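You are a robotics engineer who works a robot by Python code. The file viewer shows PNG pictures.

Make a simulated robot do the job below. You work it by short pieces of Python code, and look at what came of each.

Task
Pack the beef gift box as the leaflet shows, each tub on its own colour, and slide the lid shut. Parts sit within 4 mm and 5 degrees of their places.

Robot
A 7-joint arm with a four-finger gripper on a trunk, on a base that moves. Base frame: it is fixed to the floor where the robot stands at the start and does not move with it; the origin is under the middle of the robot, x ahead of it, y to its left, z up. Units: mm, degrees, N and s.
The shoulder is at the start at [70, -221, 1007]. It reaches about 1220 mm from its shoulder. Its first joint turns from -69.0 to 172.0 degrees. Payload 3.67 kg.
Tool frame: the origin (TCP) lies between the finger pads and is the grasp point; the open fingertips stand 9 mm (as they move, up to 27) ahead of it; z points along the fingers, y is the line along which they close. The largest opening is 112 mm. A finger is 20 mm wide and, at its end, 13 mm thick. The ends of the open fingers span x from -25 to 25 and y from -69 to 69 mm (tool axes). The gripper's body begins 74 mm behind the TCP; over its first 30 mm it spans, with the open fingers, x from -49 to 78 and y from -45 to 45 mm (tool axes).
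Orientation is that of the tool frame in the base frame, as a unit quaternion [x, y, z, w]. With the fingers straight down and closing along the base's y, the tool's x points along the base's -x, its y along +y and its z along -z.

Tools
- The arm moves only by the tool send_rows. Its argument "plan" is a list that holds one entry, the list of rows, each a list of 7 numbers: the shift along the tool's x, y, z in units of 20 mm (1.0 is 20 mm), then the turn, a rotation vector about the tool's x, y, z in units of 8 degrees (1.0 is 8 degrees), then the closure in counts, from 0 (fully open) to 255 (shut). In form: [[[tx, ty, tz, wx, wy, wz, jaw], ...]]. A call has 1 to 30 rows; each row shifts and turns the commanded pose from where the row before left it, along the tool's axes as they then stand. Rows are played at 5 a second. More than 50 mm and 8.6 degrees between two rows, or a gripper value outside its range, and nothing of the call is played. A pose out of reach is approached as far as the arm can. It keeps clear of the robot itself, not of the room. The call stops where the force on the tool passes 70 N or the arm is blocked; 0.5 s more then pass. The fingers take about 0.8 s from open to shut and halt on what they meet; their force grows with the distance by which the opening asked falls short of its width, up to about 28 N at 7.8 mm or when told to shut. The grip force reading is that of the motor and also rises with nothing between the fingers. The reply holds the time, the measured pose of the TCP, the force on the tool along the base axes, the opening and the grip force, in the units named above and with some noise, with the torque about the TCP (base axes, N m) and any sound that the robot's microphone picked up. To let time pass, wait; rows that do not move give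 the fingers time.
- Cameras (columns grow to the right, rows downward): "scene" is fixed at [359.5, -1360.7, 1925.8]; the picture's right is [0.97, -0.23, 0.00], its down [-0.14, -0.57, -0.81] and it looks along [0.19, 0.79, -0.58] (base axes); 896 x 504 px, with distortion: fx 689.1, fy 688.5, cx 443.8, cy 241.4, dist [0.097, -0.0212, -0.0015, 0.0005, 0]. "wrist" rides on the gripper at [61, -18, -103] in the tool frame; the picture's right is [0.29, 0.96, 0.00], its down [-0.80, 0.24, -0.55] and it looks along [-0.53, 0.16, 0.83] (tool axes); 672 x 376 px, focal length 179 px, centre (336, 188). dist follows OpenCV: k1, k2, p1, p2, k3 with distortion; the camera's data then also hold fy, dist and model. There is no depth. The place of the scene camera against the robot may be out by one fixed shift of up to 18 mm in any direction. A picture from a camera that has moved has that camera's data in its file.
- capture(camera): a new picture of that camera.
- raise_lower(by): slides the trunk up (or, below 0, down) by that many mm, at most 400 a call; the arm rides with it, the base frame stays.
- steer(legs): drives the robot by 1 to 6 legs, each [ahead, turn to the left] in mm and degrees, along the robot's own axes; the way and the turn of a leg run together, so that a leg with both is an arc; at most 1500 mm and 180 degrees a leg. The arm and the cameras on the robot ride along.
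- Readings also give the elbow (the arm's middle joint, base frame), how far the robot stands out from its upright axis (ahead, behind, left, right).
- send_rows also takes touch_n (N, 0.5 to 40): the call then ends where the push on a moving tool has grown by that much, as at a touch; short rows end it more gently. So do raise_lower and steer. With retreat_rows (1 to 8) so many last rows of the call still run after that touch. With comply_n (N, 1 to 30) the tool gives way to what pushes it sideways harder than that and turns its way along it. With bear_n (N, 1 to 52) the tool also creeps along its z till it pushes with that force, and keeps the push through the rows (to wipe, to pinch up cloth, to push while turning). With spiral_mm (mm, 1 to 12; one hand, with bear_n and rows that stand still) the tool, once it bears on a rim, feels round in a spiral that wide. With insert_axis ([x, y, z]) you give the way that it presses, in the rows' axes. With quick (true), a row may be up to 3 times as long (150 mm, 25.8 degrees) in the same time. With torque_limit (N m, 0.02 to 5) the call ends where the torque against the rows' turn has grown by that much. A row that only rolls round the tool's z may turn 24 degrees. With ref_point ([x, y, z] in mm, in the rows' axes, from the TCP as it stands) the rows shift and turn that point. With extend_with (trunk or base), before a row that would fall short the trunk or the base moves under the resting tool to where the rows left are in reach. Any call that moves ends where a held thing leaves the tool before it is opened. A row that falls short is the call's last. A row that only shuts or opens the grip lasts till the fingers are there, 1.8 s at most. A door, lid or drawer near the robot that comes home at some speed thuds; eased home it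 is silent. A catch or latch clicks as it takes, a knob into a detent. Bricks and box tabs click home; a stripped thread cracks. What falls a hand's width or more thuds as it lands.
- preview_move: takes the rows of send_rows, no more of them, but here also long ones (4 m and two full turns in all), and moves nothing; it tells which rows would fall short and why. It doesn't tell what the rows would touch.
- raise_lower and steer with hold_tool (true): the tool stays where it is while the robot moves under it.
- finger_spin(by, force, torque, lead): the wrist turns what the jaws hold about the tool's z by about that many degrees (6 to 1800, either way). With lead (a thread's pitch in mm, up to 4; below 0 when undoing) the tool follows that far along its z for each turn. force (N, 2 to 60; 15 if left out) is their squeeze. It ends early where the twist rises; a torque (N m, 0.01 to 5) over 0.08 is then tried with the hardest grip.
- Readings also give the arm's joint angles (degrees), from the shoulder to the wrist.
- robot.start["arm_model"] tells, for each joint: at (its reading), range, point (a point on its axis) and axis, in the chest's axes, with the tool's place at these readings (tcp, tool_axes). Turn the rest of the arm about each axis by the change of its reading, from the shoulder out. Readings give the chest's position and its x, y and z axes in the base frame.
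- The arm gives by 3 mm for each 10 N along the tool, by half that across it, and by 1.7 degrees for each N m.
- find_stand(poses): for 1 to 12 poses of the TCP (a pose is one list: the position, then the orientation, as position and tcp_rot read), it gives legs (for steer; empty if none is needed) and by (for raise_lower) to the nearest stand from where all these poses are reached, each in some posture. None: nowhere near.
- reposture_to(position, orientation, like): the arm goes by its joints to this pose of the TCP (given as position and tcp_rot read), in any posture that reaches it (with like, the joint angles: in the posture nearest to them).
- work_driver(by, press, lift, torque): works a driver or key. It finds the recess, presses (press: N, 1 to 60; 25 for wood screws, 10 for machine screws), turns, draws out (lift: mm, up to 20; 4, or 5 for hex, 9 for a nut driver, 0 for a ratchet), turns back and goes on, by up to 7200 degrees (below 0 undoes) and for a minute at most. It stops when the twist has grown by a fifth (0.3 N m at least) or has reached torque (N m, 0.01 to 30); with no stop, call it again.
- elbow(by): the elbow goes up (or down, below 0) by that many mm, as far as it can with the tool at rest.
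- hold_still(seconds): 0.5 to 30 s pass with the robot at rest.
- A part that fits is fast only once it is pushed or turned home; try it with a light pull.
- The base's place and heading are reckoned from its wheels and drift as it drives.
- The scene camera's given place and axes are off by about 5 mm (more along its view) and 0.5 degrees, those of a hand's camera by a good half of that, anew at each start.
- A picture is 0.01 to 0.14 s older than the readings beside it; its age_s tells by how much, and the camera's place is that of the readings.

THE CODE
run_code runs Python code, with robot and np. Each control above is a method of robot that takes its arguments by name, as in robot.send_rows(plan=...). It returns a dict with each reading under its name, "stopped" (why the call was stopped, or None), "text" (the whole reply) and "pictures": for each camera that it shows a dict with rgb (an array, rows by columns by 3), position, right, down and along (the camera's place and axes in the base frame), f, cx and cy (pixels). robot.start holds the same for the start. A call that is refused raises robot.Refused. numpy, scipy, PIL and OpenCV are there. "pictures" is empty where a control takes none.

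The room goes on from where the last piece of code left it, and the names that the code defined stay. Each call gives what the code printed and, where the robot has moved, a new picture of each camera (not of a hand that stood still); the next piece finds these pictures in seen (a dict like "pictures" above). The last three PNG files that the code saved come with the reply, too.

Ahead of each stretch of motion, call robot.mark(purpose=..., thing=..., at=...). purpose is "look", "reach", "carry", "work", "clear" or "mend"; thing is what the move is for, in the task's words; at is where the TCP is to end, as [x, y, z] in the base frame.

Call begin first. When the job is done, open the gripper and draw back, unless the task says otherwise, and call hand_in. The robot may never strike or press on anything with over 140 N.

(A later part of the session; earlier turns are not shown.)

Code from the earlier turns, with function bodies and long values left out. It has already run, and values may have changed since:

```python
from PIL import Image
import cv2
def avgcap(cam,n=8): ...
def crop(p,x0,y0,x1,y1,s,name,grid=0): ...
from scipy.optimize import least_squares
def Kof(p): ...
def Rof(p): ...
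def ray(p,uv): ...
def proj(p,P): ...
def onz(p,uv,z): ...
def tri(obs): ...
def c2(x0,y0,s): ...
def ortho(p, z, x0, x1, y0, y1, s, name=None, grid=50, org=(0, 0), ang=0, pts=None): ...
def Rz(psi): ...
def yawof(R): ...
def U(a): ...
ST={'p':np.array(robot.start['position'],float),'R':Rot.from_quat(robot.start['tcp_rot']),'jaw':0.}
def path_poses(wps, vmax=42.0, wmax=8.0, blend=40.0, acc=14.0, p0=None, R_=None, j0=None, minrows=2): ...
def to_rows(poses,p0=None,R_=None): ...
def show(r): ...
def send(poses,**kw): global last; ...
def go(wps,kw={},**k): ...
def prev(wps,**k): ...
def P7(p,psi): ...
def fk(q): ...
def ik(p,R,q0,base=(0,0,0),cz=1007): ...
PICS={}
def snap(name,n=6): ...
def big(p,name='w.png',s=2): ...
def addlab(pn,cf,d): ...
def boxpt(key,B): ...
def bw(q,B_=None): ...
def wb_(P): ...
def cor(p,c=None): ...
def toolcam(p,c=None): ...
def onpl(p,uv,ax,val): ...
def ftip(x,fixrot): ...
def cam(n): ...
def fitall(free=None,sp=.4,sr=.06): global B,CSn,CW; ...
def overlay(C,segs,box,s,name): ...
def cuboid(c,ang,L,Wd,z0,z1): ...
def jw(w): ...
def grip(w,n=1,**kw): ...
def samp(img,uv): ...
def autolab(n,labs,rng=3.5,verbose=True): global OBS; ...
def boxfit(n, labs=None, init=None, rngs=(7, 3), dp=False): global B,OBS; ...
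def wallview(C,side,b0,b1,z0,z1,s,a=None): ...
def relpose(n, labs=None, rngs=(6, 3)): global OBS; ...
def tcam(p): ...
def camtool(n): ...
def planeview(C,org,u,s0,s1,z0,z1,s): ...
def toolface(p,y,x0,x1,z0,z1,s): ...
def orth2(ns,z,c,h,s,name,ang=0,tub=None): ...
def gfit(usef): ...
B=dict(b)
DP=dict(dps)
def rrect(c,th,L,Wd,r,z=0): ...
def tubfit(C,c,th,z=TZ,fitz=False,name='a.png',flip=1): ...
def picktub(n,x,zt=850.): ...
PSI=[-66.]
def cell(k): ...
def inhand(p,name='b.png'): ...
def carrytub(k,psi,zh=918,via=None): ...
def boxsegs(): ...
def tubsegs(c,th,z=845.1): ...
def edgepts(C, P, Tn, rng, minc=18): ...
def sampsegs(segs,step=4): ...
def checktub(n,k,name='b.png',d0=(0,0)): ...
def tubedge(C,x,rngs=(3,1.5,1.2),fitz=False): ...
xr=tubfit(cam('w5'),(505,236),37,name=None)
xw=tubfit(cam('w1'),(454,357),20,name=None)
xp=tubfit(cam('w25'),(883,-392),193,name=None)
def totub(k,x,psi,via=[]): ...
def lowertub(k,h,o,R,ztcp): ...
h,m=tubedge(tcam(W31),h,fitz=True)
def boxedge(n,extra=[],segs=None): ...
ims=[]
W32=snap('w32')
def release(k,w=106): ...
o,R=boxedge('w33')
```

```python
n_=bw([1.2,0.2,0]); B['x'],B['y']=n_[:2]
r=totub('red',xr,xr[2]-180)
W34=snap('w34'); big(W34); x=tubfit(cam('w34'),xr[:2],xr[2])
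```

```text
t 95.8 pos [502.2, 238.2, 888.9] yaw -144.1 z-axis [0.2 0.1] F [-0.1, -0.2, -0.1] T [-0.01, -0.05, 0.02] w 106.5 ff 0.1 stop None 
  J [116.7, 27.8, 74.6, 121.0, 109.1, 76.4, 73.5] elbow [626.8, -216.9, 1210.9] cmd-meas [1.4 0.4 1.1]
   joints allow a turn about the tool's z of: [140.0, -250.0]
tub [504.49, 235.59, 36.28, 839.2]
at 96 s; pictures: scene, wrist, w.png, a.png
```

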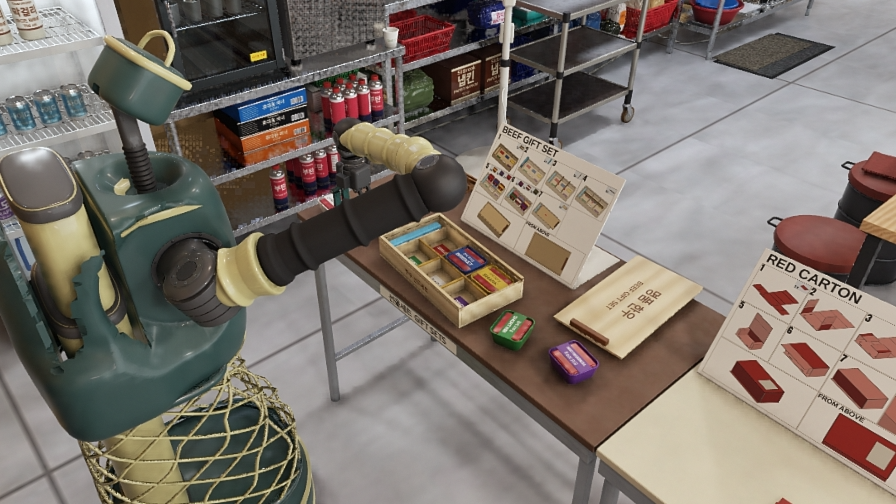

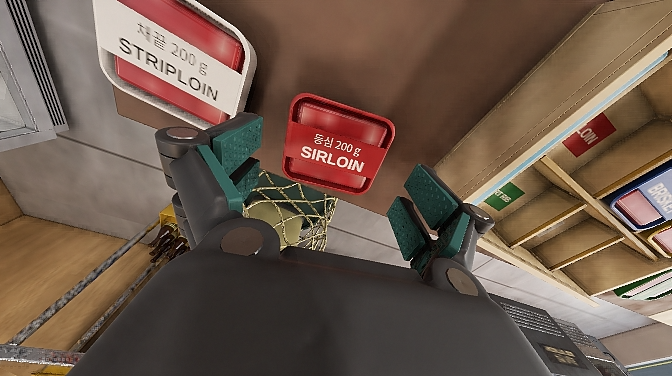

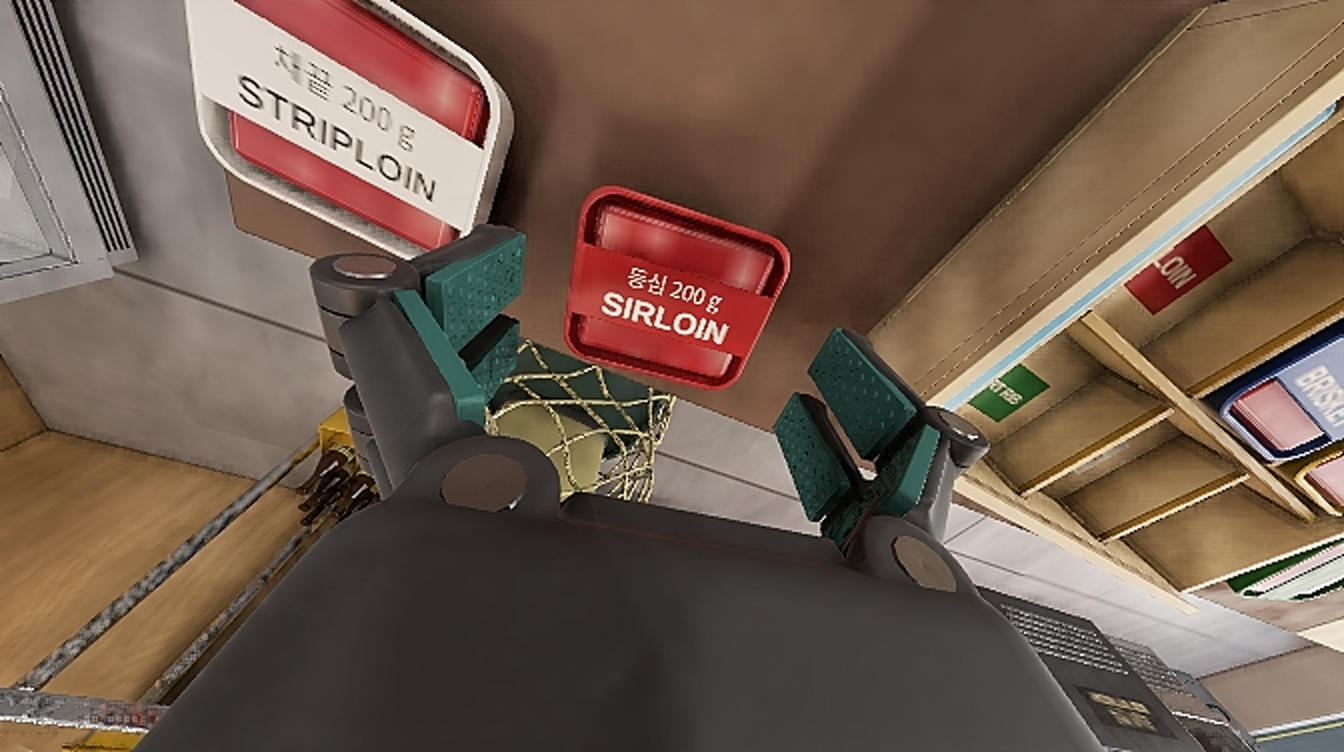

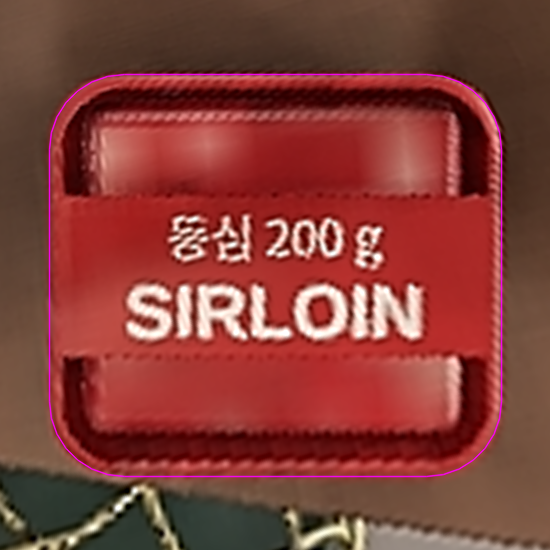

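```python
r=picktub('w34',x,zt=852.5)
W35=snap('w35'); h,m=tubedge(tcam(W35),[0,0,0,12],fitz=True); print(np.round(h,2),m)
if 88<r['width']<92 and h[3]<14.5:
    r=carrytub('red',B['ang']-180,zh=912)
    W36=snap('w36'); big(W36); h,m=tubedge(tcam(W36),h,fitz=True); print(np.round(h,2),m); o,R=boxedge('w36'); print(wb_(o+R.apply([h[0],h[1],30.]))-cell('red'))
    overlay(cam('w36'),boxsegs(),(130,0,640,280),2,'a.png')
```

```text
rel [1.2 1.1 0. ] dpsi 0.3 off [0.8 2.2 1.4] target [504.8 239.6 853.4]
t 97.5 pos [505.1, 238.7, 853.0] yaw -143.6 z-axis [0.1 0.1] F [0.3, 0.3, 0.2] T [0.07, 0.04, 0.02] w 89.6 ff 25.4 stop None 
  J [114.2, 27.3, 72.9, 121.5, 105.7, 74.6, 74.2] elbow [634.1, -212.6, 1191.3] cmd-meas [-0.3  0.9  0.4]
   joints allow a turn about the tool's z of: [140.0, -250.0]
[-0.1 -0.  -0.  12.8] 147
t 100.4 pos [713.3, 93.4, 912.0] yaw -158.1 z-axis [ 0.2 -0.2] F [-0.1, -0.1, -1.6] T [0.02, -0.02, 0.05] w 89.6 ff 25.2 stop None 
  J [117.6, 45.4, 69.4, 109.0, 107.7, 83.9, 58.9] elbow [600.8, -371.0, 1173.7] cmd-meas [ 0.5 -0.3  0. ]
   joints allow a turn about the tool's z of: [150.0, -230.0]
[-0.1 -0.2  0.  13.2] 134
w36 inliers 354 tool in box [45.28, 103.63, 910.37] yaw rel -180.04 | meas [46.1, 103.5, 912.0] cmd [46.4, 103.0, 912.0]
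[ -1.1   0.6 880.4]
at 100 s; pictures: scene, wrist, w.png, a.png
```

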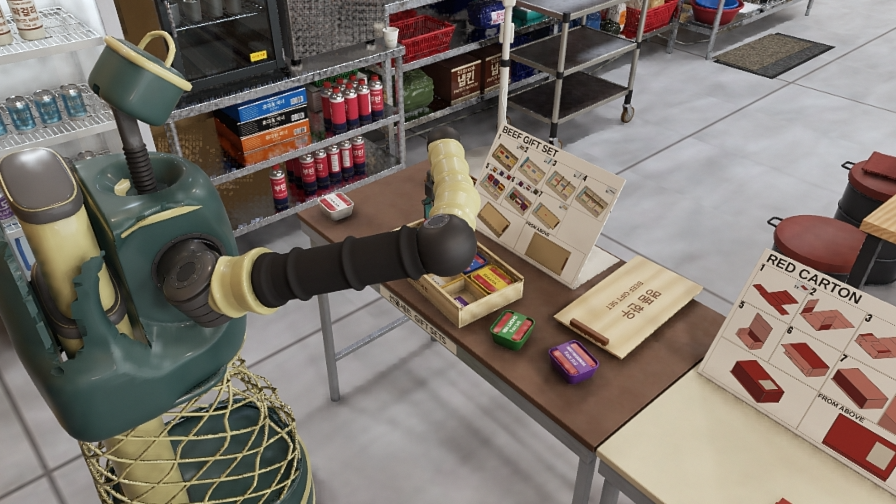

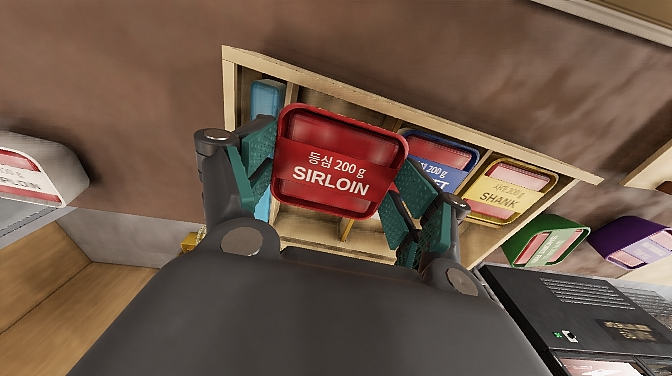

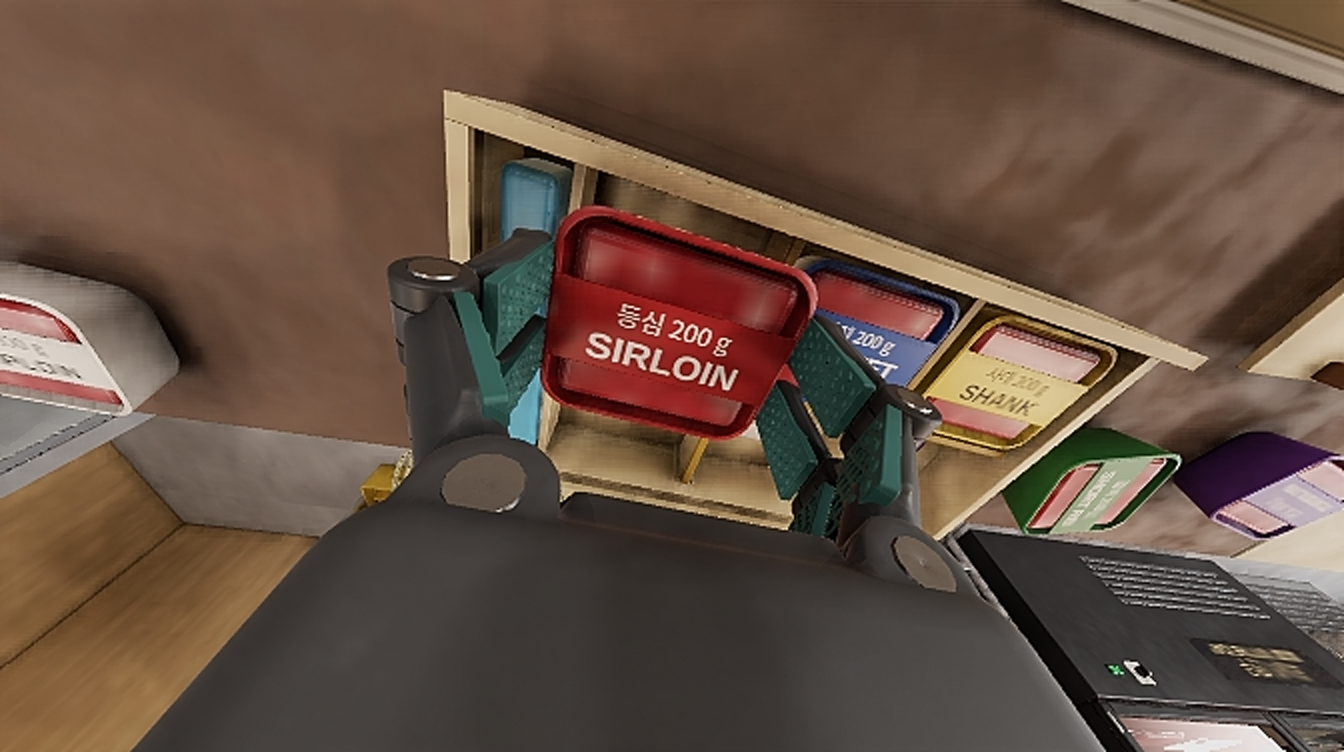

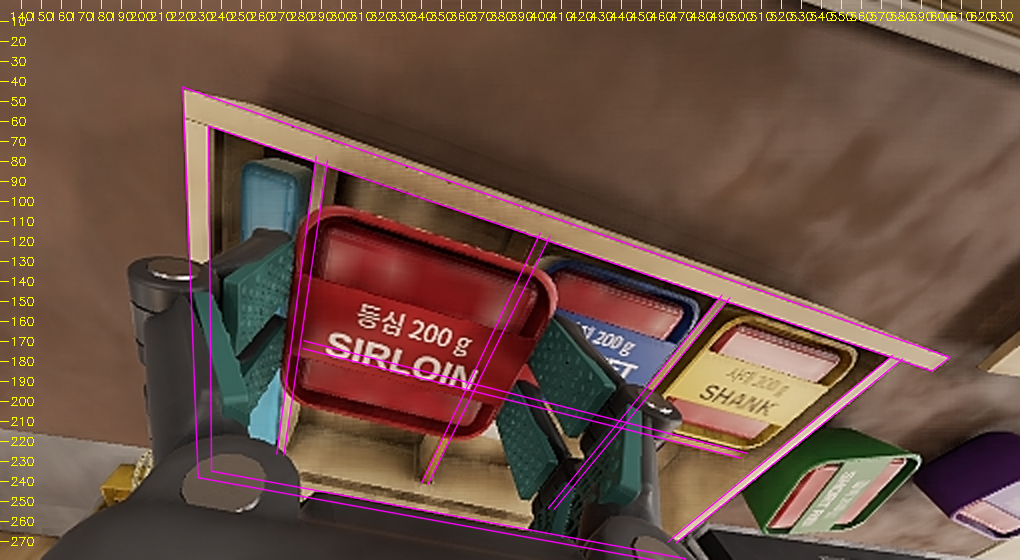

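```python
def lowertub(k,h,o,R,ztcp,gain=.9):
    tc=o+R.apply([h[0],h[1],30.]); err=bw(cell(k))-tc; err[2]=0
    dyaw=(B['ang']-(yawof(R)-h[2])+90)%180-90
    zt=ztcp+(ST['p'][2]-o[2])*.7; t=np.r_[(ST['p']+err*gain)[:2],zt]; psi=PSI[0]+dyaw*.6; PSI[0]=psi
    return go([((t[0],t[1],ST['p'][2]-10),psi),(t,psi)],blend=6,vmax=14,acc=6)
r=lowertub('red',h,o,R,867.3)
W37=snap('w37'); o,R=boxedge('w37'); e=wb_(o+R.apply([h[0],h[1],30.]))-cell('red'); print(e)
if np.hypot(*e[:2])<1.9 and r['force'][2]<0:
    r=release('red',101)
    W38=snap('w38'); o,R=boxedge('w38'); d=checktub('w38','red')
```

```text
t 101.8 pos [714.3, 92.7, 867.9] yaw -158.1 z-axis [ 0.2 -0.2] F [-0.2, -0.1, -2.3] T [-0.03, -0.01, 0.02] w 89.6 ff 25.0 stop None 
  J [114.9, 45.8, 68.3, 110.1, 104.8, 81.3, 59.7] elbow [608.0, -374.1, 1155.2] cmd-meas [0.6 0.2 0.5]
   joints allow a turn about the tool's z of: [150.0, -230.0]
w37 inliers 322 tool in box [45.85, 102.94, 868.25] yaw rel -180.01 | meas [46.7, 102.4, 867.9] cmd [47.4, 102.4, 868.4]
[ -0.6   0.1 838.2]
t 102.4 pos [713.9, 92.6, 868.2] yaw -158.1 z-axis [ 0.  -0.1] F [0.0, -1.3, 0.4] T [0.0, -0.01, -0.05] w 101.2 ff 0.1 stop None 
  J [114.9, 45.8, 68.3, 110.1, 104.9, 81.3, 59.6] elbow [607.7, -370.9, 1154.7] cmd-meas [1.  0.3 0.2]
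   mean force: [-0.18, -0.17, -0.77] | joints allow a turn about the tool's z of: [150.0, -230.0]
w38 inliers 358 tool in box [45.92, 102.53, 869.0] yaw rel -180.02 | meas [46.3, 102.5, 868.2] cmd [47.4, 102.4, 868.4]
red offset in cell [-0.1 -0.5] yaw 0.7 164
at 102 s; pictures: scene, wrist, b.png
```

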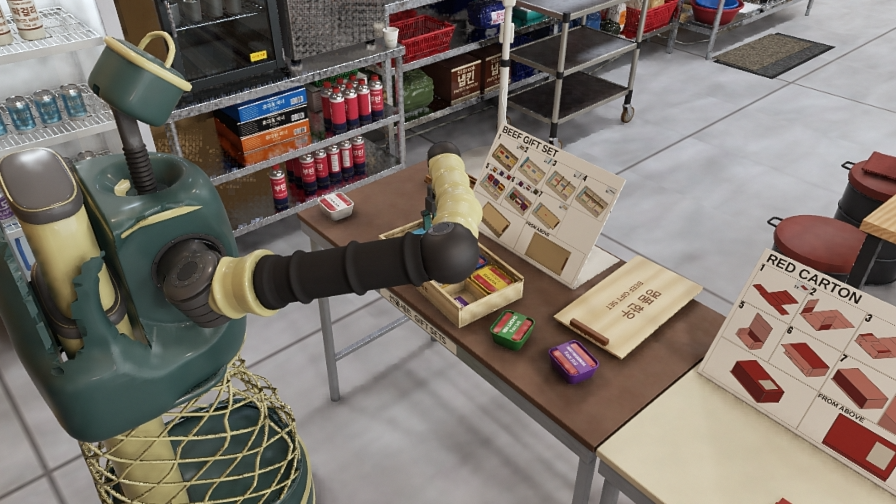

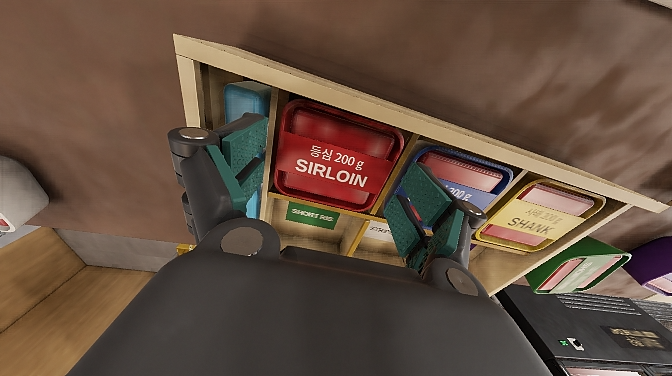

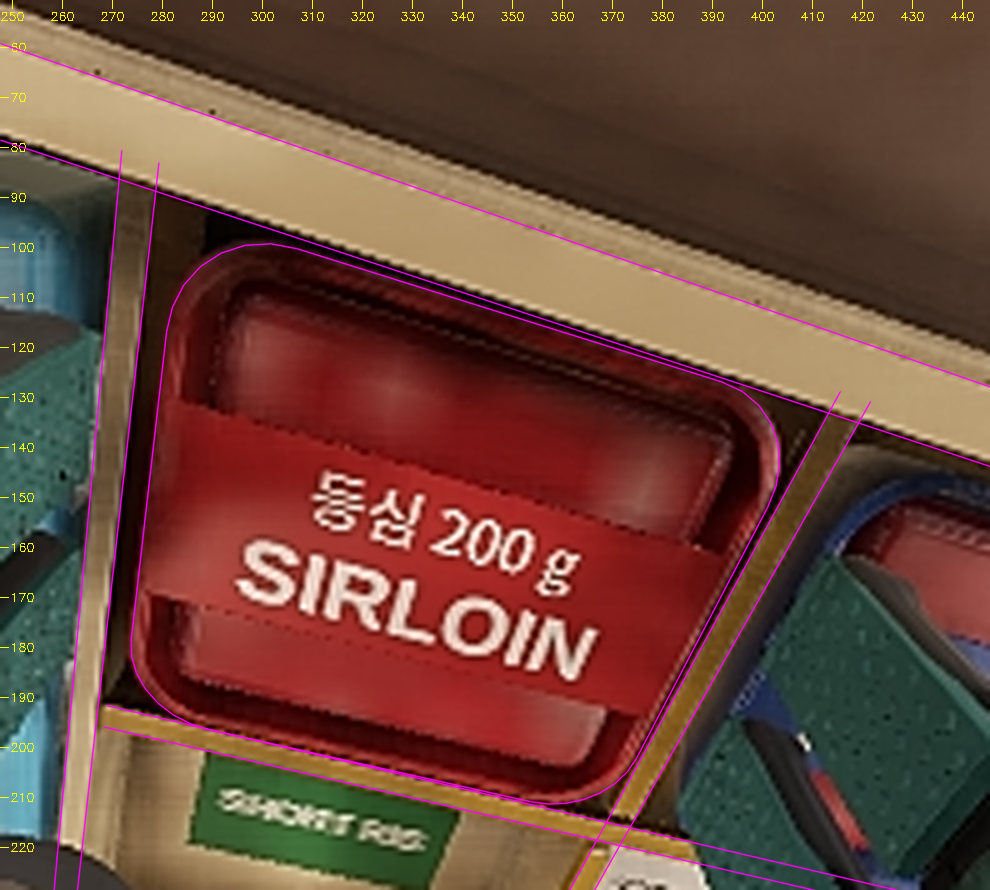

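```python
r=totub('purple',xp,xp[2]-360)
W39=snap('w39'); big(W39); x=tubfit(cam('w39'),xp[:2],xp[2])
```

```text
t 106.9 pos [880.0, -392.6, 891.7] yaw -166.6 z-axis [0.3 0. ] F [-0.3, -0.9, 0.3] T [0.01, 0.03, 0.01] w 105.6 ff 0.1 stop None 
  J [123.5, 78.2, 62.4, 88.4, 96.0, 95.3, 17.2] elbow [445.1, -602.0, 1067.3] cmd-meas [ 2.9 -3.  -1.7]
   joints allow a turn about the tool's z of: [150.0, -180.0]
tub [882.84, -394.13, 193.94, 839.2]
at 107 s; pictures: scene, wrist, w.png, a.png
```

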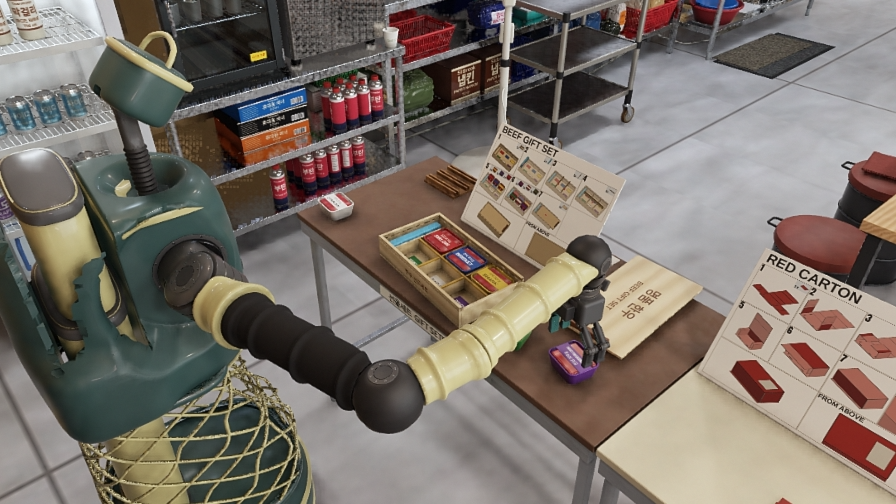

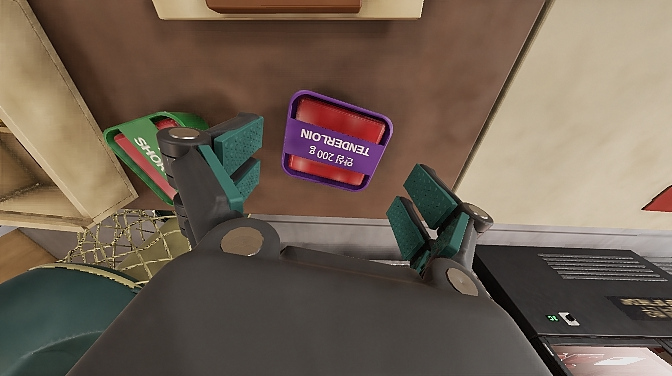

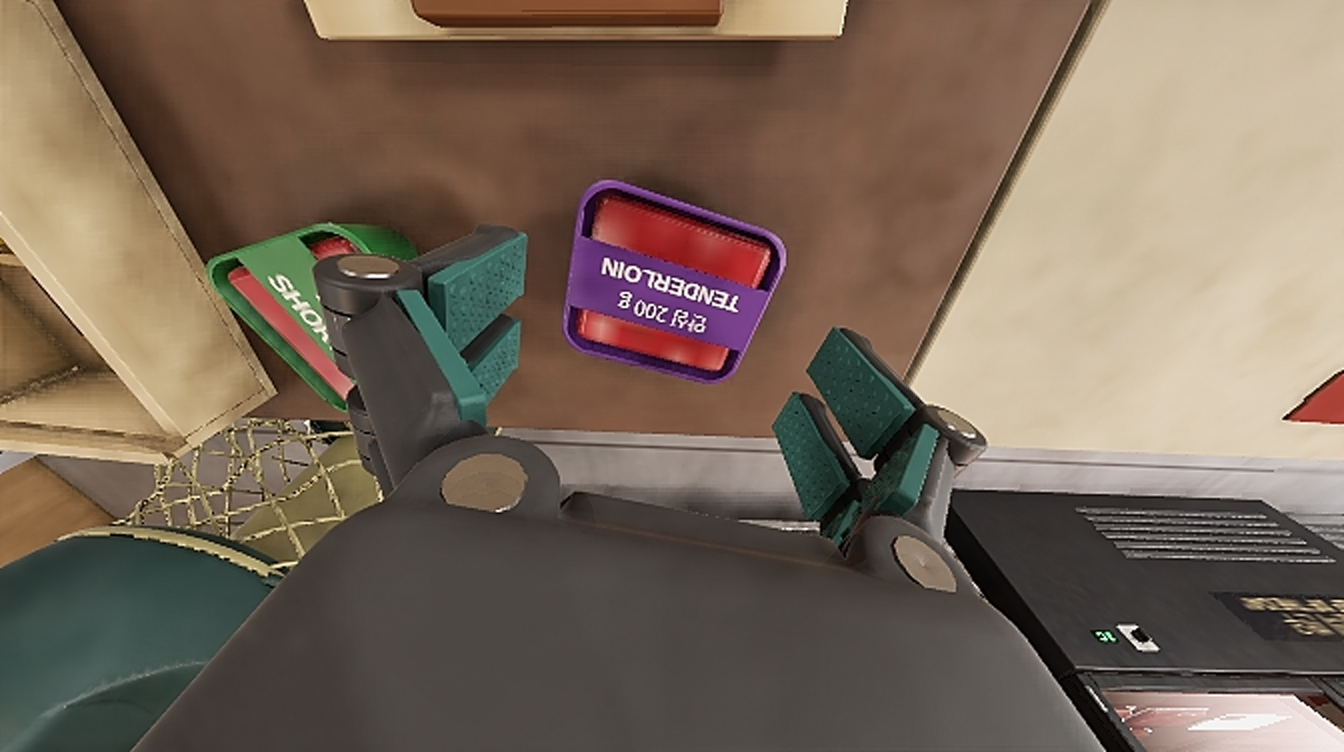

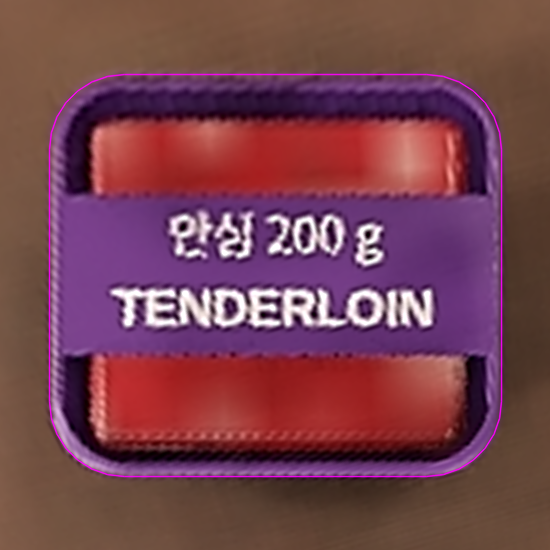

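```python
r=picktub('w39',x,zt=852.7)
W40=snap('w40'); h,m=tubedge(tcam(W40),[0,0,0,12],fitz=True); print(np.round(h,2),m)
if 88<r['width']<92 and h[3]<14.8:
    g=bw(cell('purple')); robot.mark(purpose='carry',thing='purple tub',at=[g[0],g[1],873.])
    p=ST['p']; ps0=PSI[0]; ps1=B['ang']; L=lambda f:(p[:2]+(g[:2]-p[:2])*f)
    w=[((p[0],p[1],872),ps0),((*L(.05),935),ps0+30),((*L(.5),948),(ps0+ps1)/2),((*L(.97),942),ps1-12),((g[0],g[1],918),ps1)]
    P=path_poses(w,blend=[12,60,60,30],wmax=8.4); print(len(P),np.abs(to_rows(P)).max(0))
    r=send(P); PSI[0]=ps1
    W41=snap('w41'); big(W41); h,m=tubedge(tcam(W41),h,fitz=True); print(np.round(h,2),m); o,R=boxedge('w41'); print(wb_(o+R.apply([h[0],h[1],30.]))-cell('purple'))
    overlay(cam('w41'),boxsegs(),(160,0,672,280),2,'a.png')
```

```text
rel [2.5 2.7 0. ] dpsi 0.4 off [ 2.7 -0.9 -1.3] target [ 885.4 -392.9  851.8]
t 109.4 pos [883.8, -395.4, 851.7] yaw -166.2 z-axis [-0.1  0.2] F [0.2, 0.0, 0.8] T [-0.01, -0.11, 0.05] w 90.1 ff 26.6 stop None 
  J [119.3, 78.7, 62.9, 88.2, 95.6, 91.8, 16.1] elbow [448.6, -600.4, 1054.5] cmd-meas [1.6 2.5 0.1]
   joints allow a turn about the tool's z of: [150.0, -180.0]
[-1.  -0.2  0.2 12.3] 144
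26 [ 0.8  0.9  0.9  0.   0.   1.  72.7]
t 115.4 pos [704.0, -132.9, 917.9] yaw 21.9 z-axis [-0.1 -0. ] F [-0.1, -0.1, -3.0] T [0.02, 0.02, 0.03] w 90.1 ff 26.5 stop None 
  J [120.2, 71.4, 71.2, 118.6, 103.0, 94.3, -134.1] elbow [491.0, -561.0, 1097.0] cmd-meas [0.4 0.3 0.1]
   joints allow a turn about the tool's z of: [310.0, -30.0]
[-1.3 -0.1  0.3 12.6] 151
w41 inliers 431 tool in box [-47.15, -103.45, 917.76] yaw rel -0.08 | meas [-46.9, -103.1, 917.9] cmd [-46.4, -103.0, 918.0]
[  0.4  -0.6 887.8]
at 115 s; pictures: scene, wrist, w.png, a.png
```

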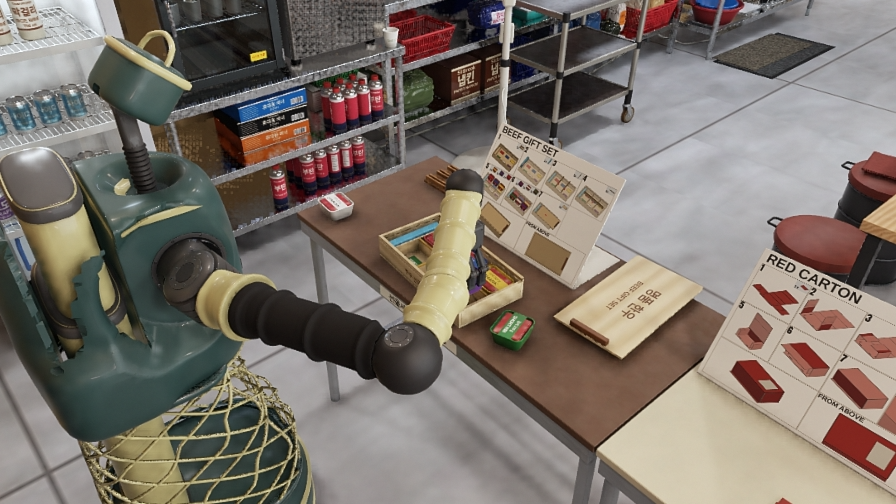

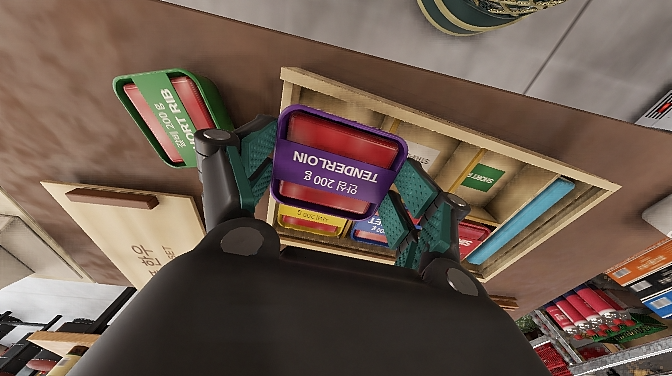

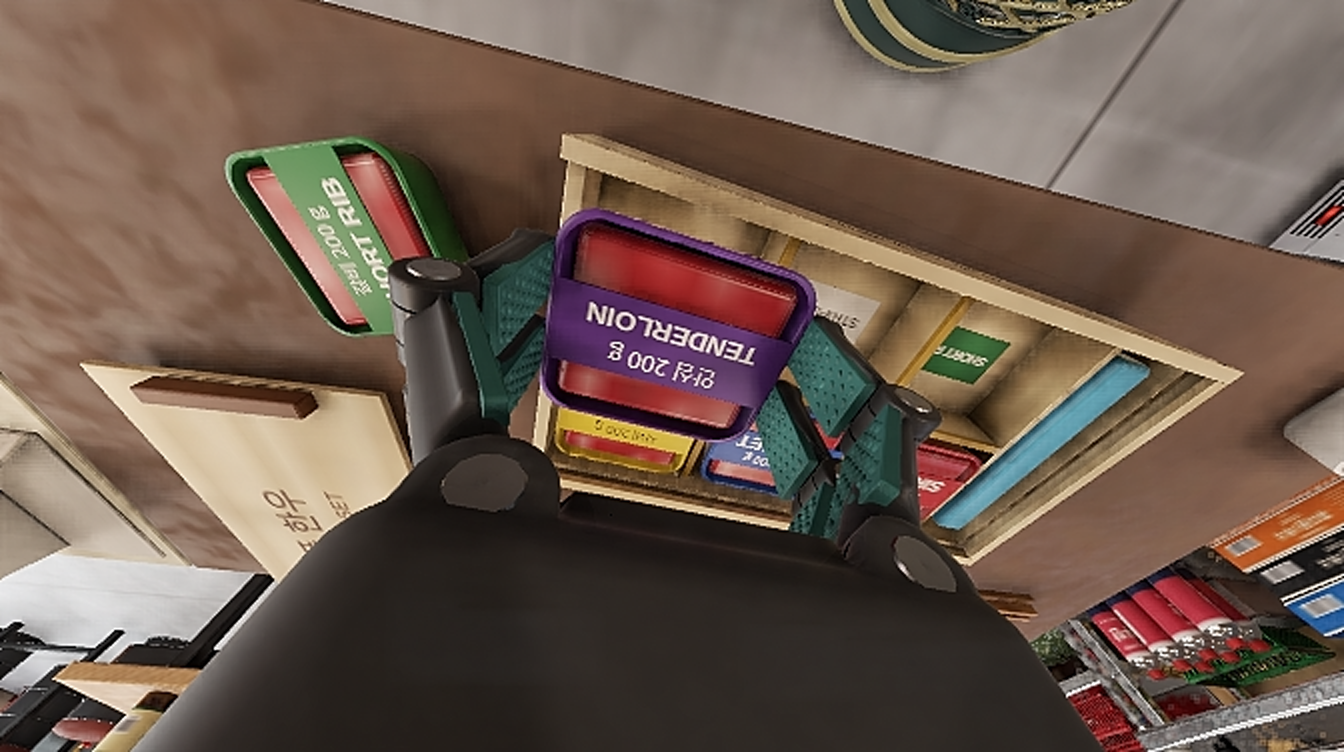

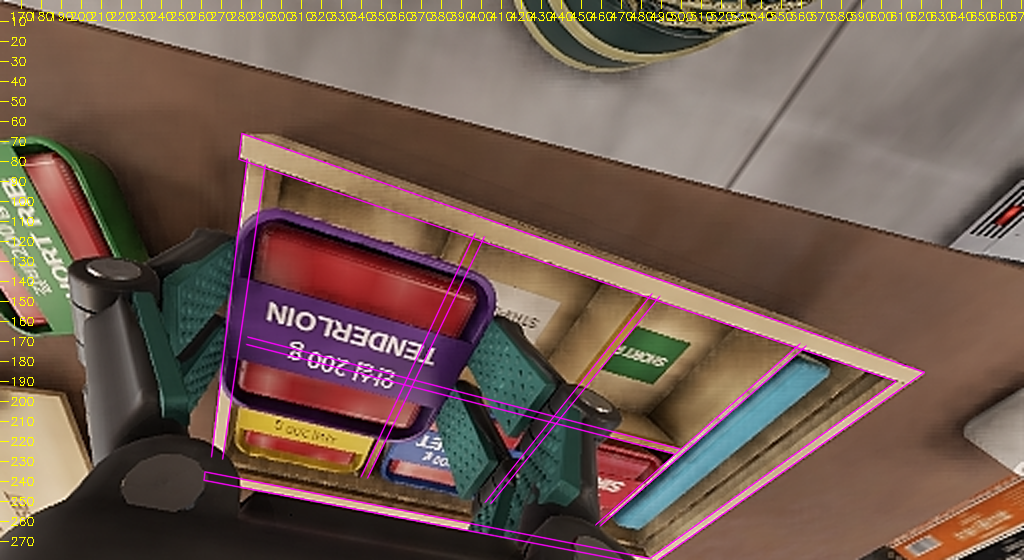

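```python
r=lowertub('purple',h,o,R,873.0)
W42=snap('w42'); o,R=boxedge('w42'); e=wb_(o+R.apply([h[0],h[1],30.]))-cell('purple'); print(e)
if np.hypot(*e[:2])<1.9 and r['force'][2]<0 and o[2]>871.8:
    r=release('purple',106)
    W43=snap('w43'); o,R=boxedge('w43'); d=checktub('w43','purple')
```

```text
t 116.9 pos [703.3, -132.5, 874.7] yaw 22.1 z-axis [ 0.  -0.1] F [-0.1, 0.0, -1.3] T [-0.02, -0.01, -0.03] w 90.1 ff 26.3 stop None 
  J [117.8, 72.0, 68.9, 120.0, 99.7, 90.6, -134.0] elbow [492.7, -565.2, 1084.8] cmd-meas [ 0.6  0.2 -1.5]
   joints allow a turn about the tool's z of: [300.0, -30.0]
w42 inliers 332 tool in box [-47.99, -102.83, 874.16] yaw rel 0.27 | meas [-47.4, -102.4, 874.7] cmd [-46.8, -102.4, 873.2]
[ -0.3  -0.1 844.2]
t 117.5 pos [702.8, -133.2, 874.7] yaw 22.1 z-axis [ 0.  -0.1] F [0.4, 0.8, 0.1] T [0.04, 0.02, -0.02] w 106.5 ff 0.0 stop None 
  J [117.9, 72.1, 68.9, 120.1, 99.8, 90.7, -134.0] elbow [488.7, -564.9, 1082.8] cmd-meas [ 1.1  0.9 -1.5]
   mean force: [0.05, 0.18, -1.14] | joints allow a turn about the tool's z of: [300.0, -30.0]
w43 inliers 380 tool in box [-48.51, -102.7, 874.88] yaw rel 0.27 | meas [-48.1, -102.9, 874.7] cmd [-46.8, -102.4, 873.2]
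purple offset in cell [0.8 1.5] yaw 0.5 181
at 118 s; pictures: scene, wrist, b.png
```

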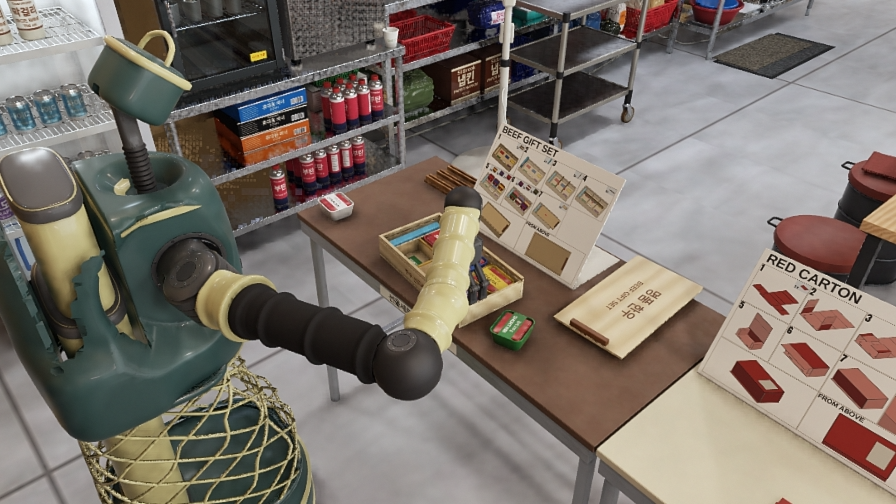

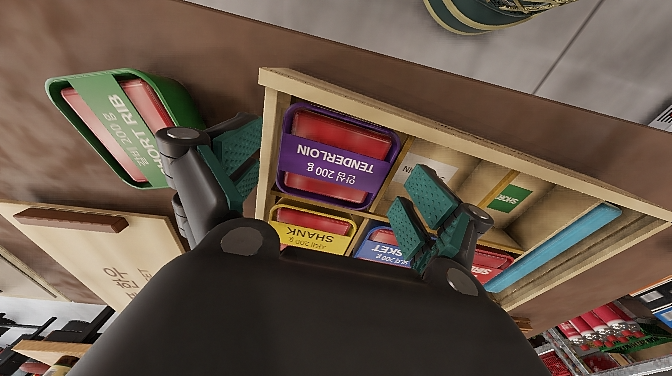

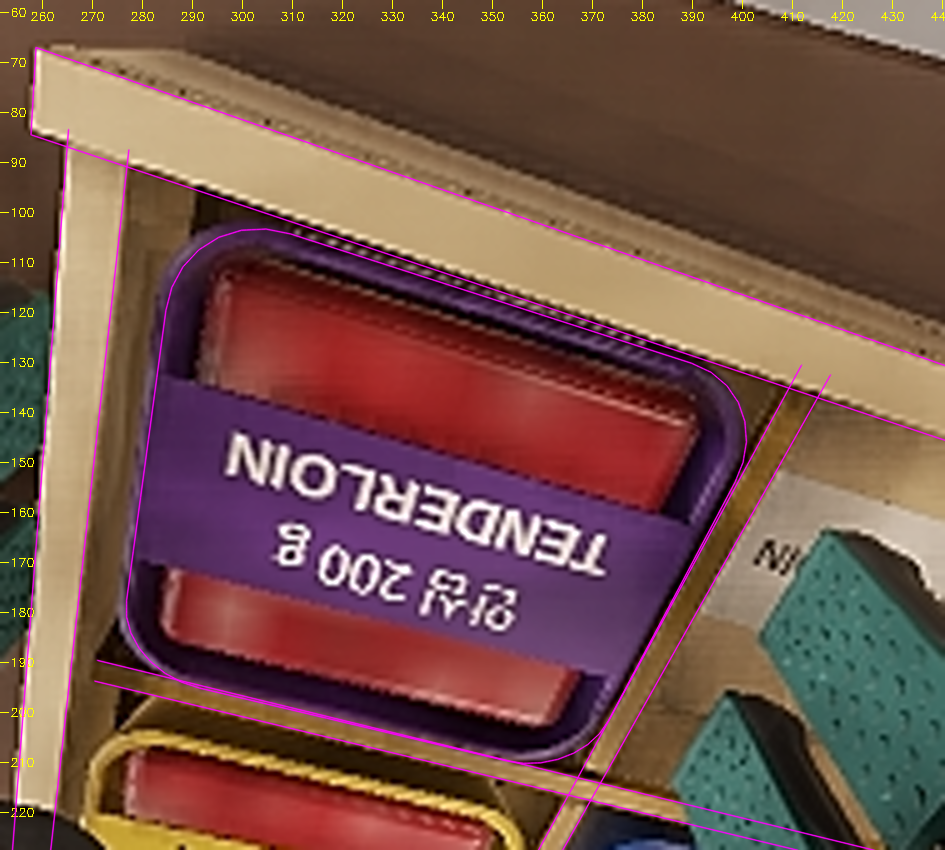

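```python
xw=tubfit(cam('w34'),xw[:2],xw[2],name=None)
r=totub('white',xw,xw[2])
W44=snap('w44'); big(W44); x=tubfit(cam('w44'),xw[:2],xw[2])
```

```text
tub [455.47, 356.64, 22.21, 839.2]
t 122.0 pos [453.8, 355.4, 891.2] yaw 22.0 z-axis [0. 0.] F [-0.1, -0.3, 0.2] T [0.04, 0.03, 0.01] w 106.5 ff 0.1 stop None 
  J [114.2, 13.5, 78.5, 111.0, 110.6, 77.1, -87.7] elbow [617.0, -87.4, 1205.8] cmd-meas [ 1.7  1.2 -1.2]
   joints allow a turn about the tool's z of: [300.0, -90.0]
tub [454.54, 358.6, 22.15, 839.2]
at 122 s; pictures: scene, wrist, w.png, a.png
```

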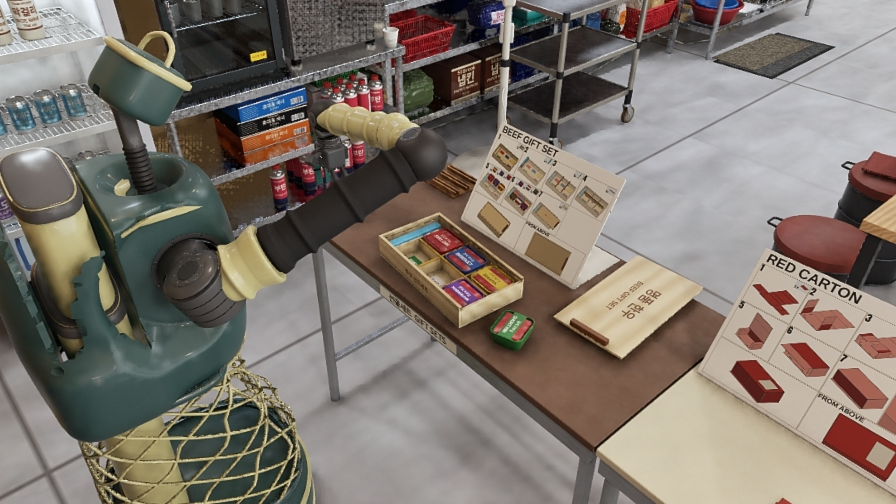

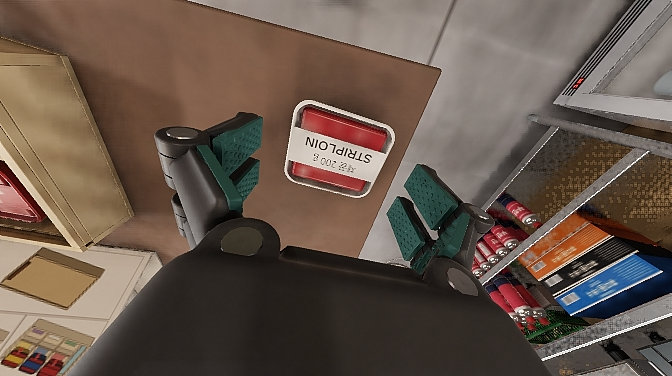

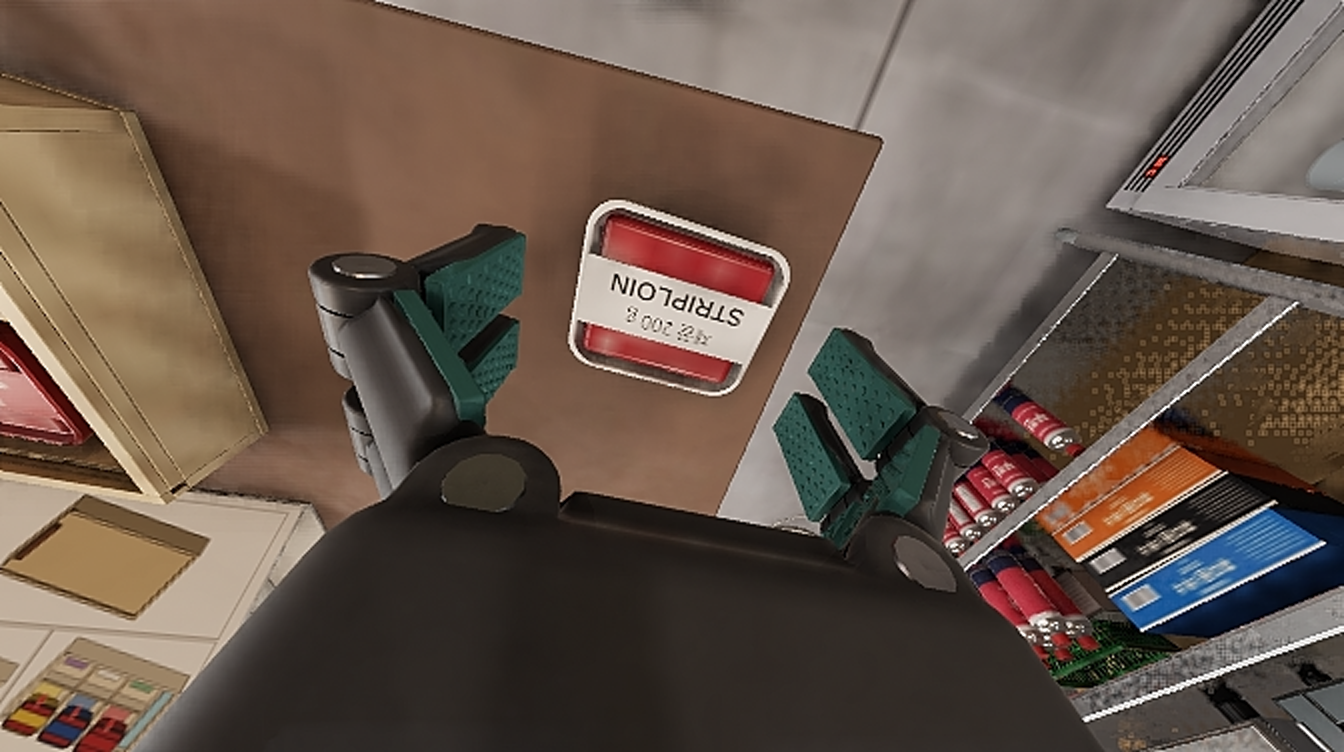

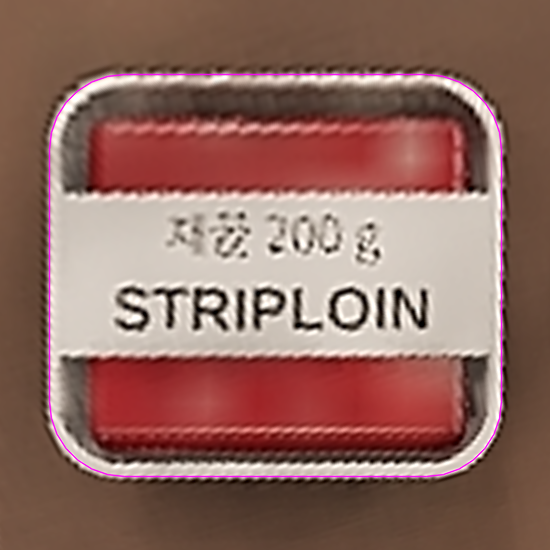

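```python
r=picktub('w44',x,zt=852.7)
W45=snap('w45'); h,m=tubedge(tcam(W45),[0,0,0,12],fitz=True); print(np.round(h,2),m)
if 88<r['width']<92 and h[3]<14.8:
    r=carrytub('white',B['ang'],zh=912)
    W46=snap('w46'); big(W46); h,m=tubedge(tcam(W46),h,fitz=True); print(np.round(h,2),m); o,R=boxedge('w46'); print(wb_(o+R.apply([h[0],h[1],30.]))-cell('white'))
    overlay(cam('w46'),boxsegs(),(130,0,640,280),2,'a.png')
```

```text
rel [2.6 3.5 0. ] dpsi -0.0 off [ 2.6  1.4 -1.5] target [458.1 360.1 851.6]
t 123.8 pos [457.3, 358.2, 850.3] yaw 22.1 z-axis [0.1 0.2] F [0.2, 0.0, 2.3] T [0.08, 0.03, 0.0] w 89.8 ff 24.7 stop None 
  J [112.0, 13.0, 76.2, 111.5, 107.2, 74.5, -86.8] elbow [623.6, -81.5, 1189.6] cmd-meas [0.8 1.9 1.3]
   joints allow a turn about the tool's z of: [300.0, -80.0]
[ 1.3 -0.3 -0.1 11.6] 160
t 127.6 pos [666.3, -40.6, 912.4] yaw 22.0 z-axis [0.4 0.1] F [-0.2, 0.0, -2.7] T [0.01, 0.02, 0.01] w 89.8 ff 24.3 stop None 
  J [117.9, 62.6, 73.2, 121.8, 104.5, 90.3, -123.0] elbow [540.3, -508.0, 1124.4] cmd-meas [-0.2  3.5 -0.4]
   joints allow a turn about the tool's z of: [300.0, -50.0]
[ 1.3 -0.3 -0.1 11.1] 158
w46 inliers 387 tool in box [-47.12, -1.71, 913.95] yaw rel 0.08 | meas [-47.5, -3.4, 912.4] cmd [-46.4, -0.0, 912.0]
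[ -1.9  -2.2 883.9]
at 128 s; pictures: scene, wrist, w.png, a.png
```

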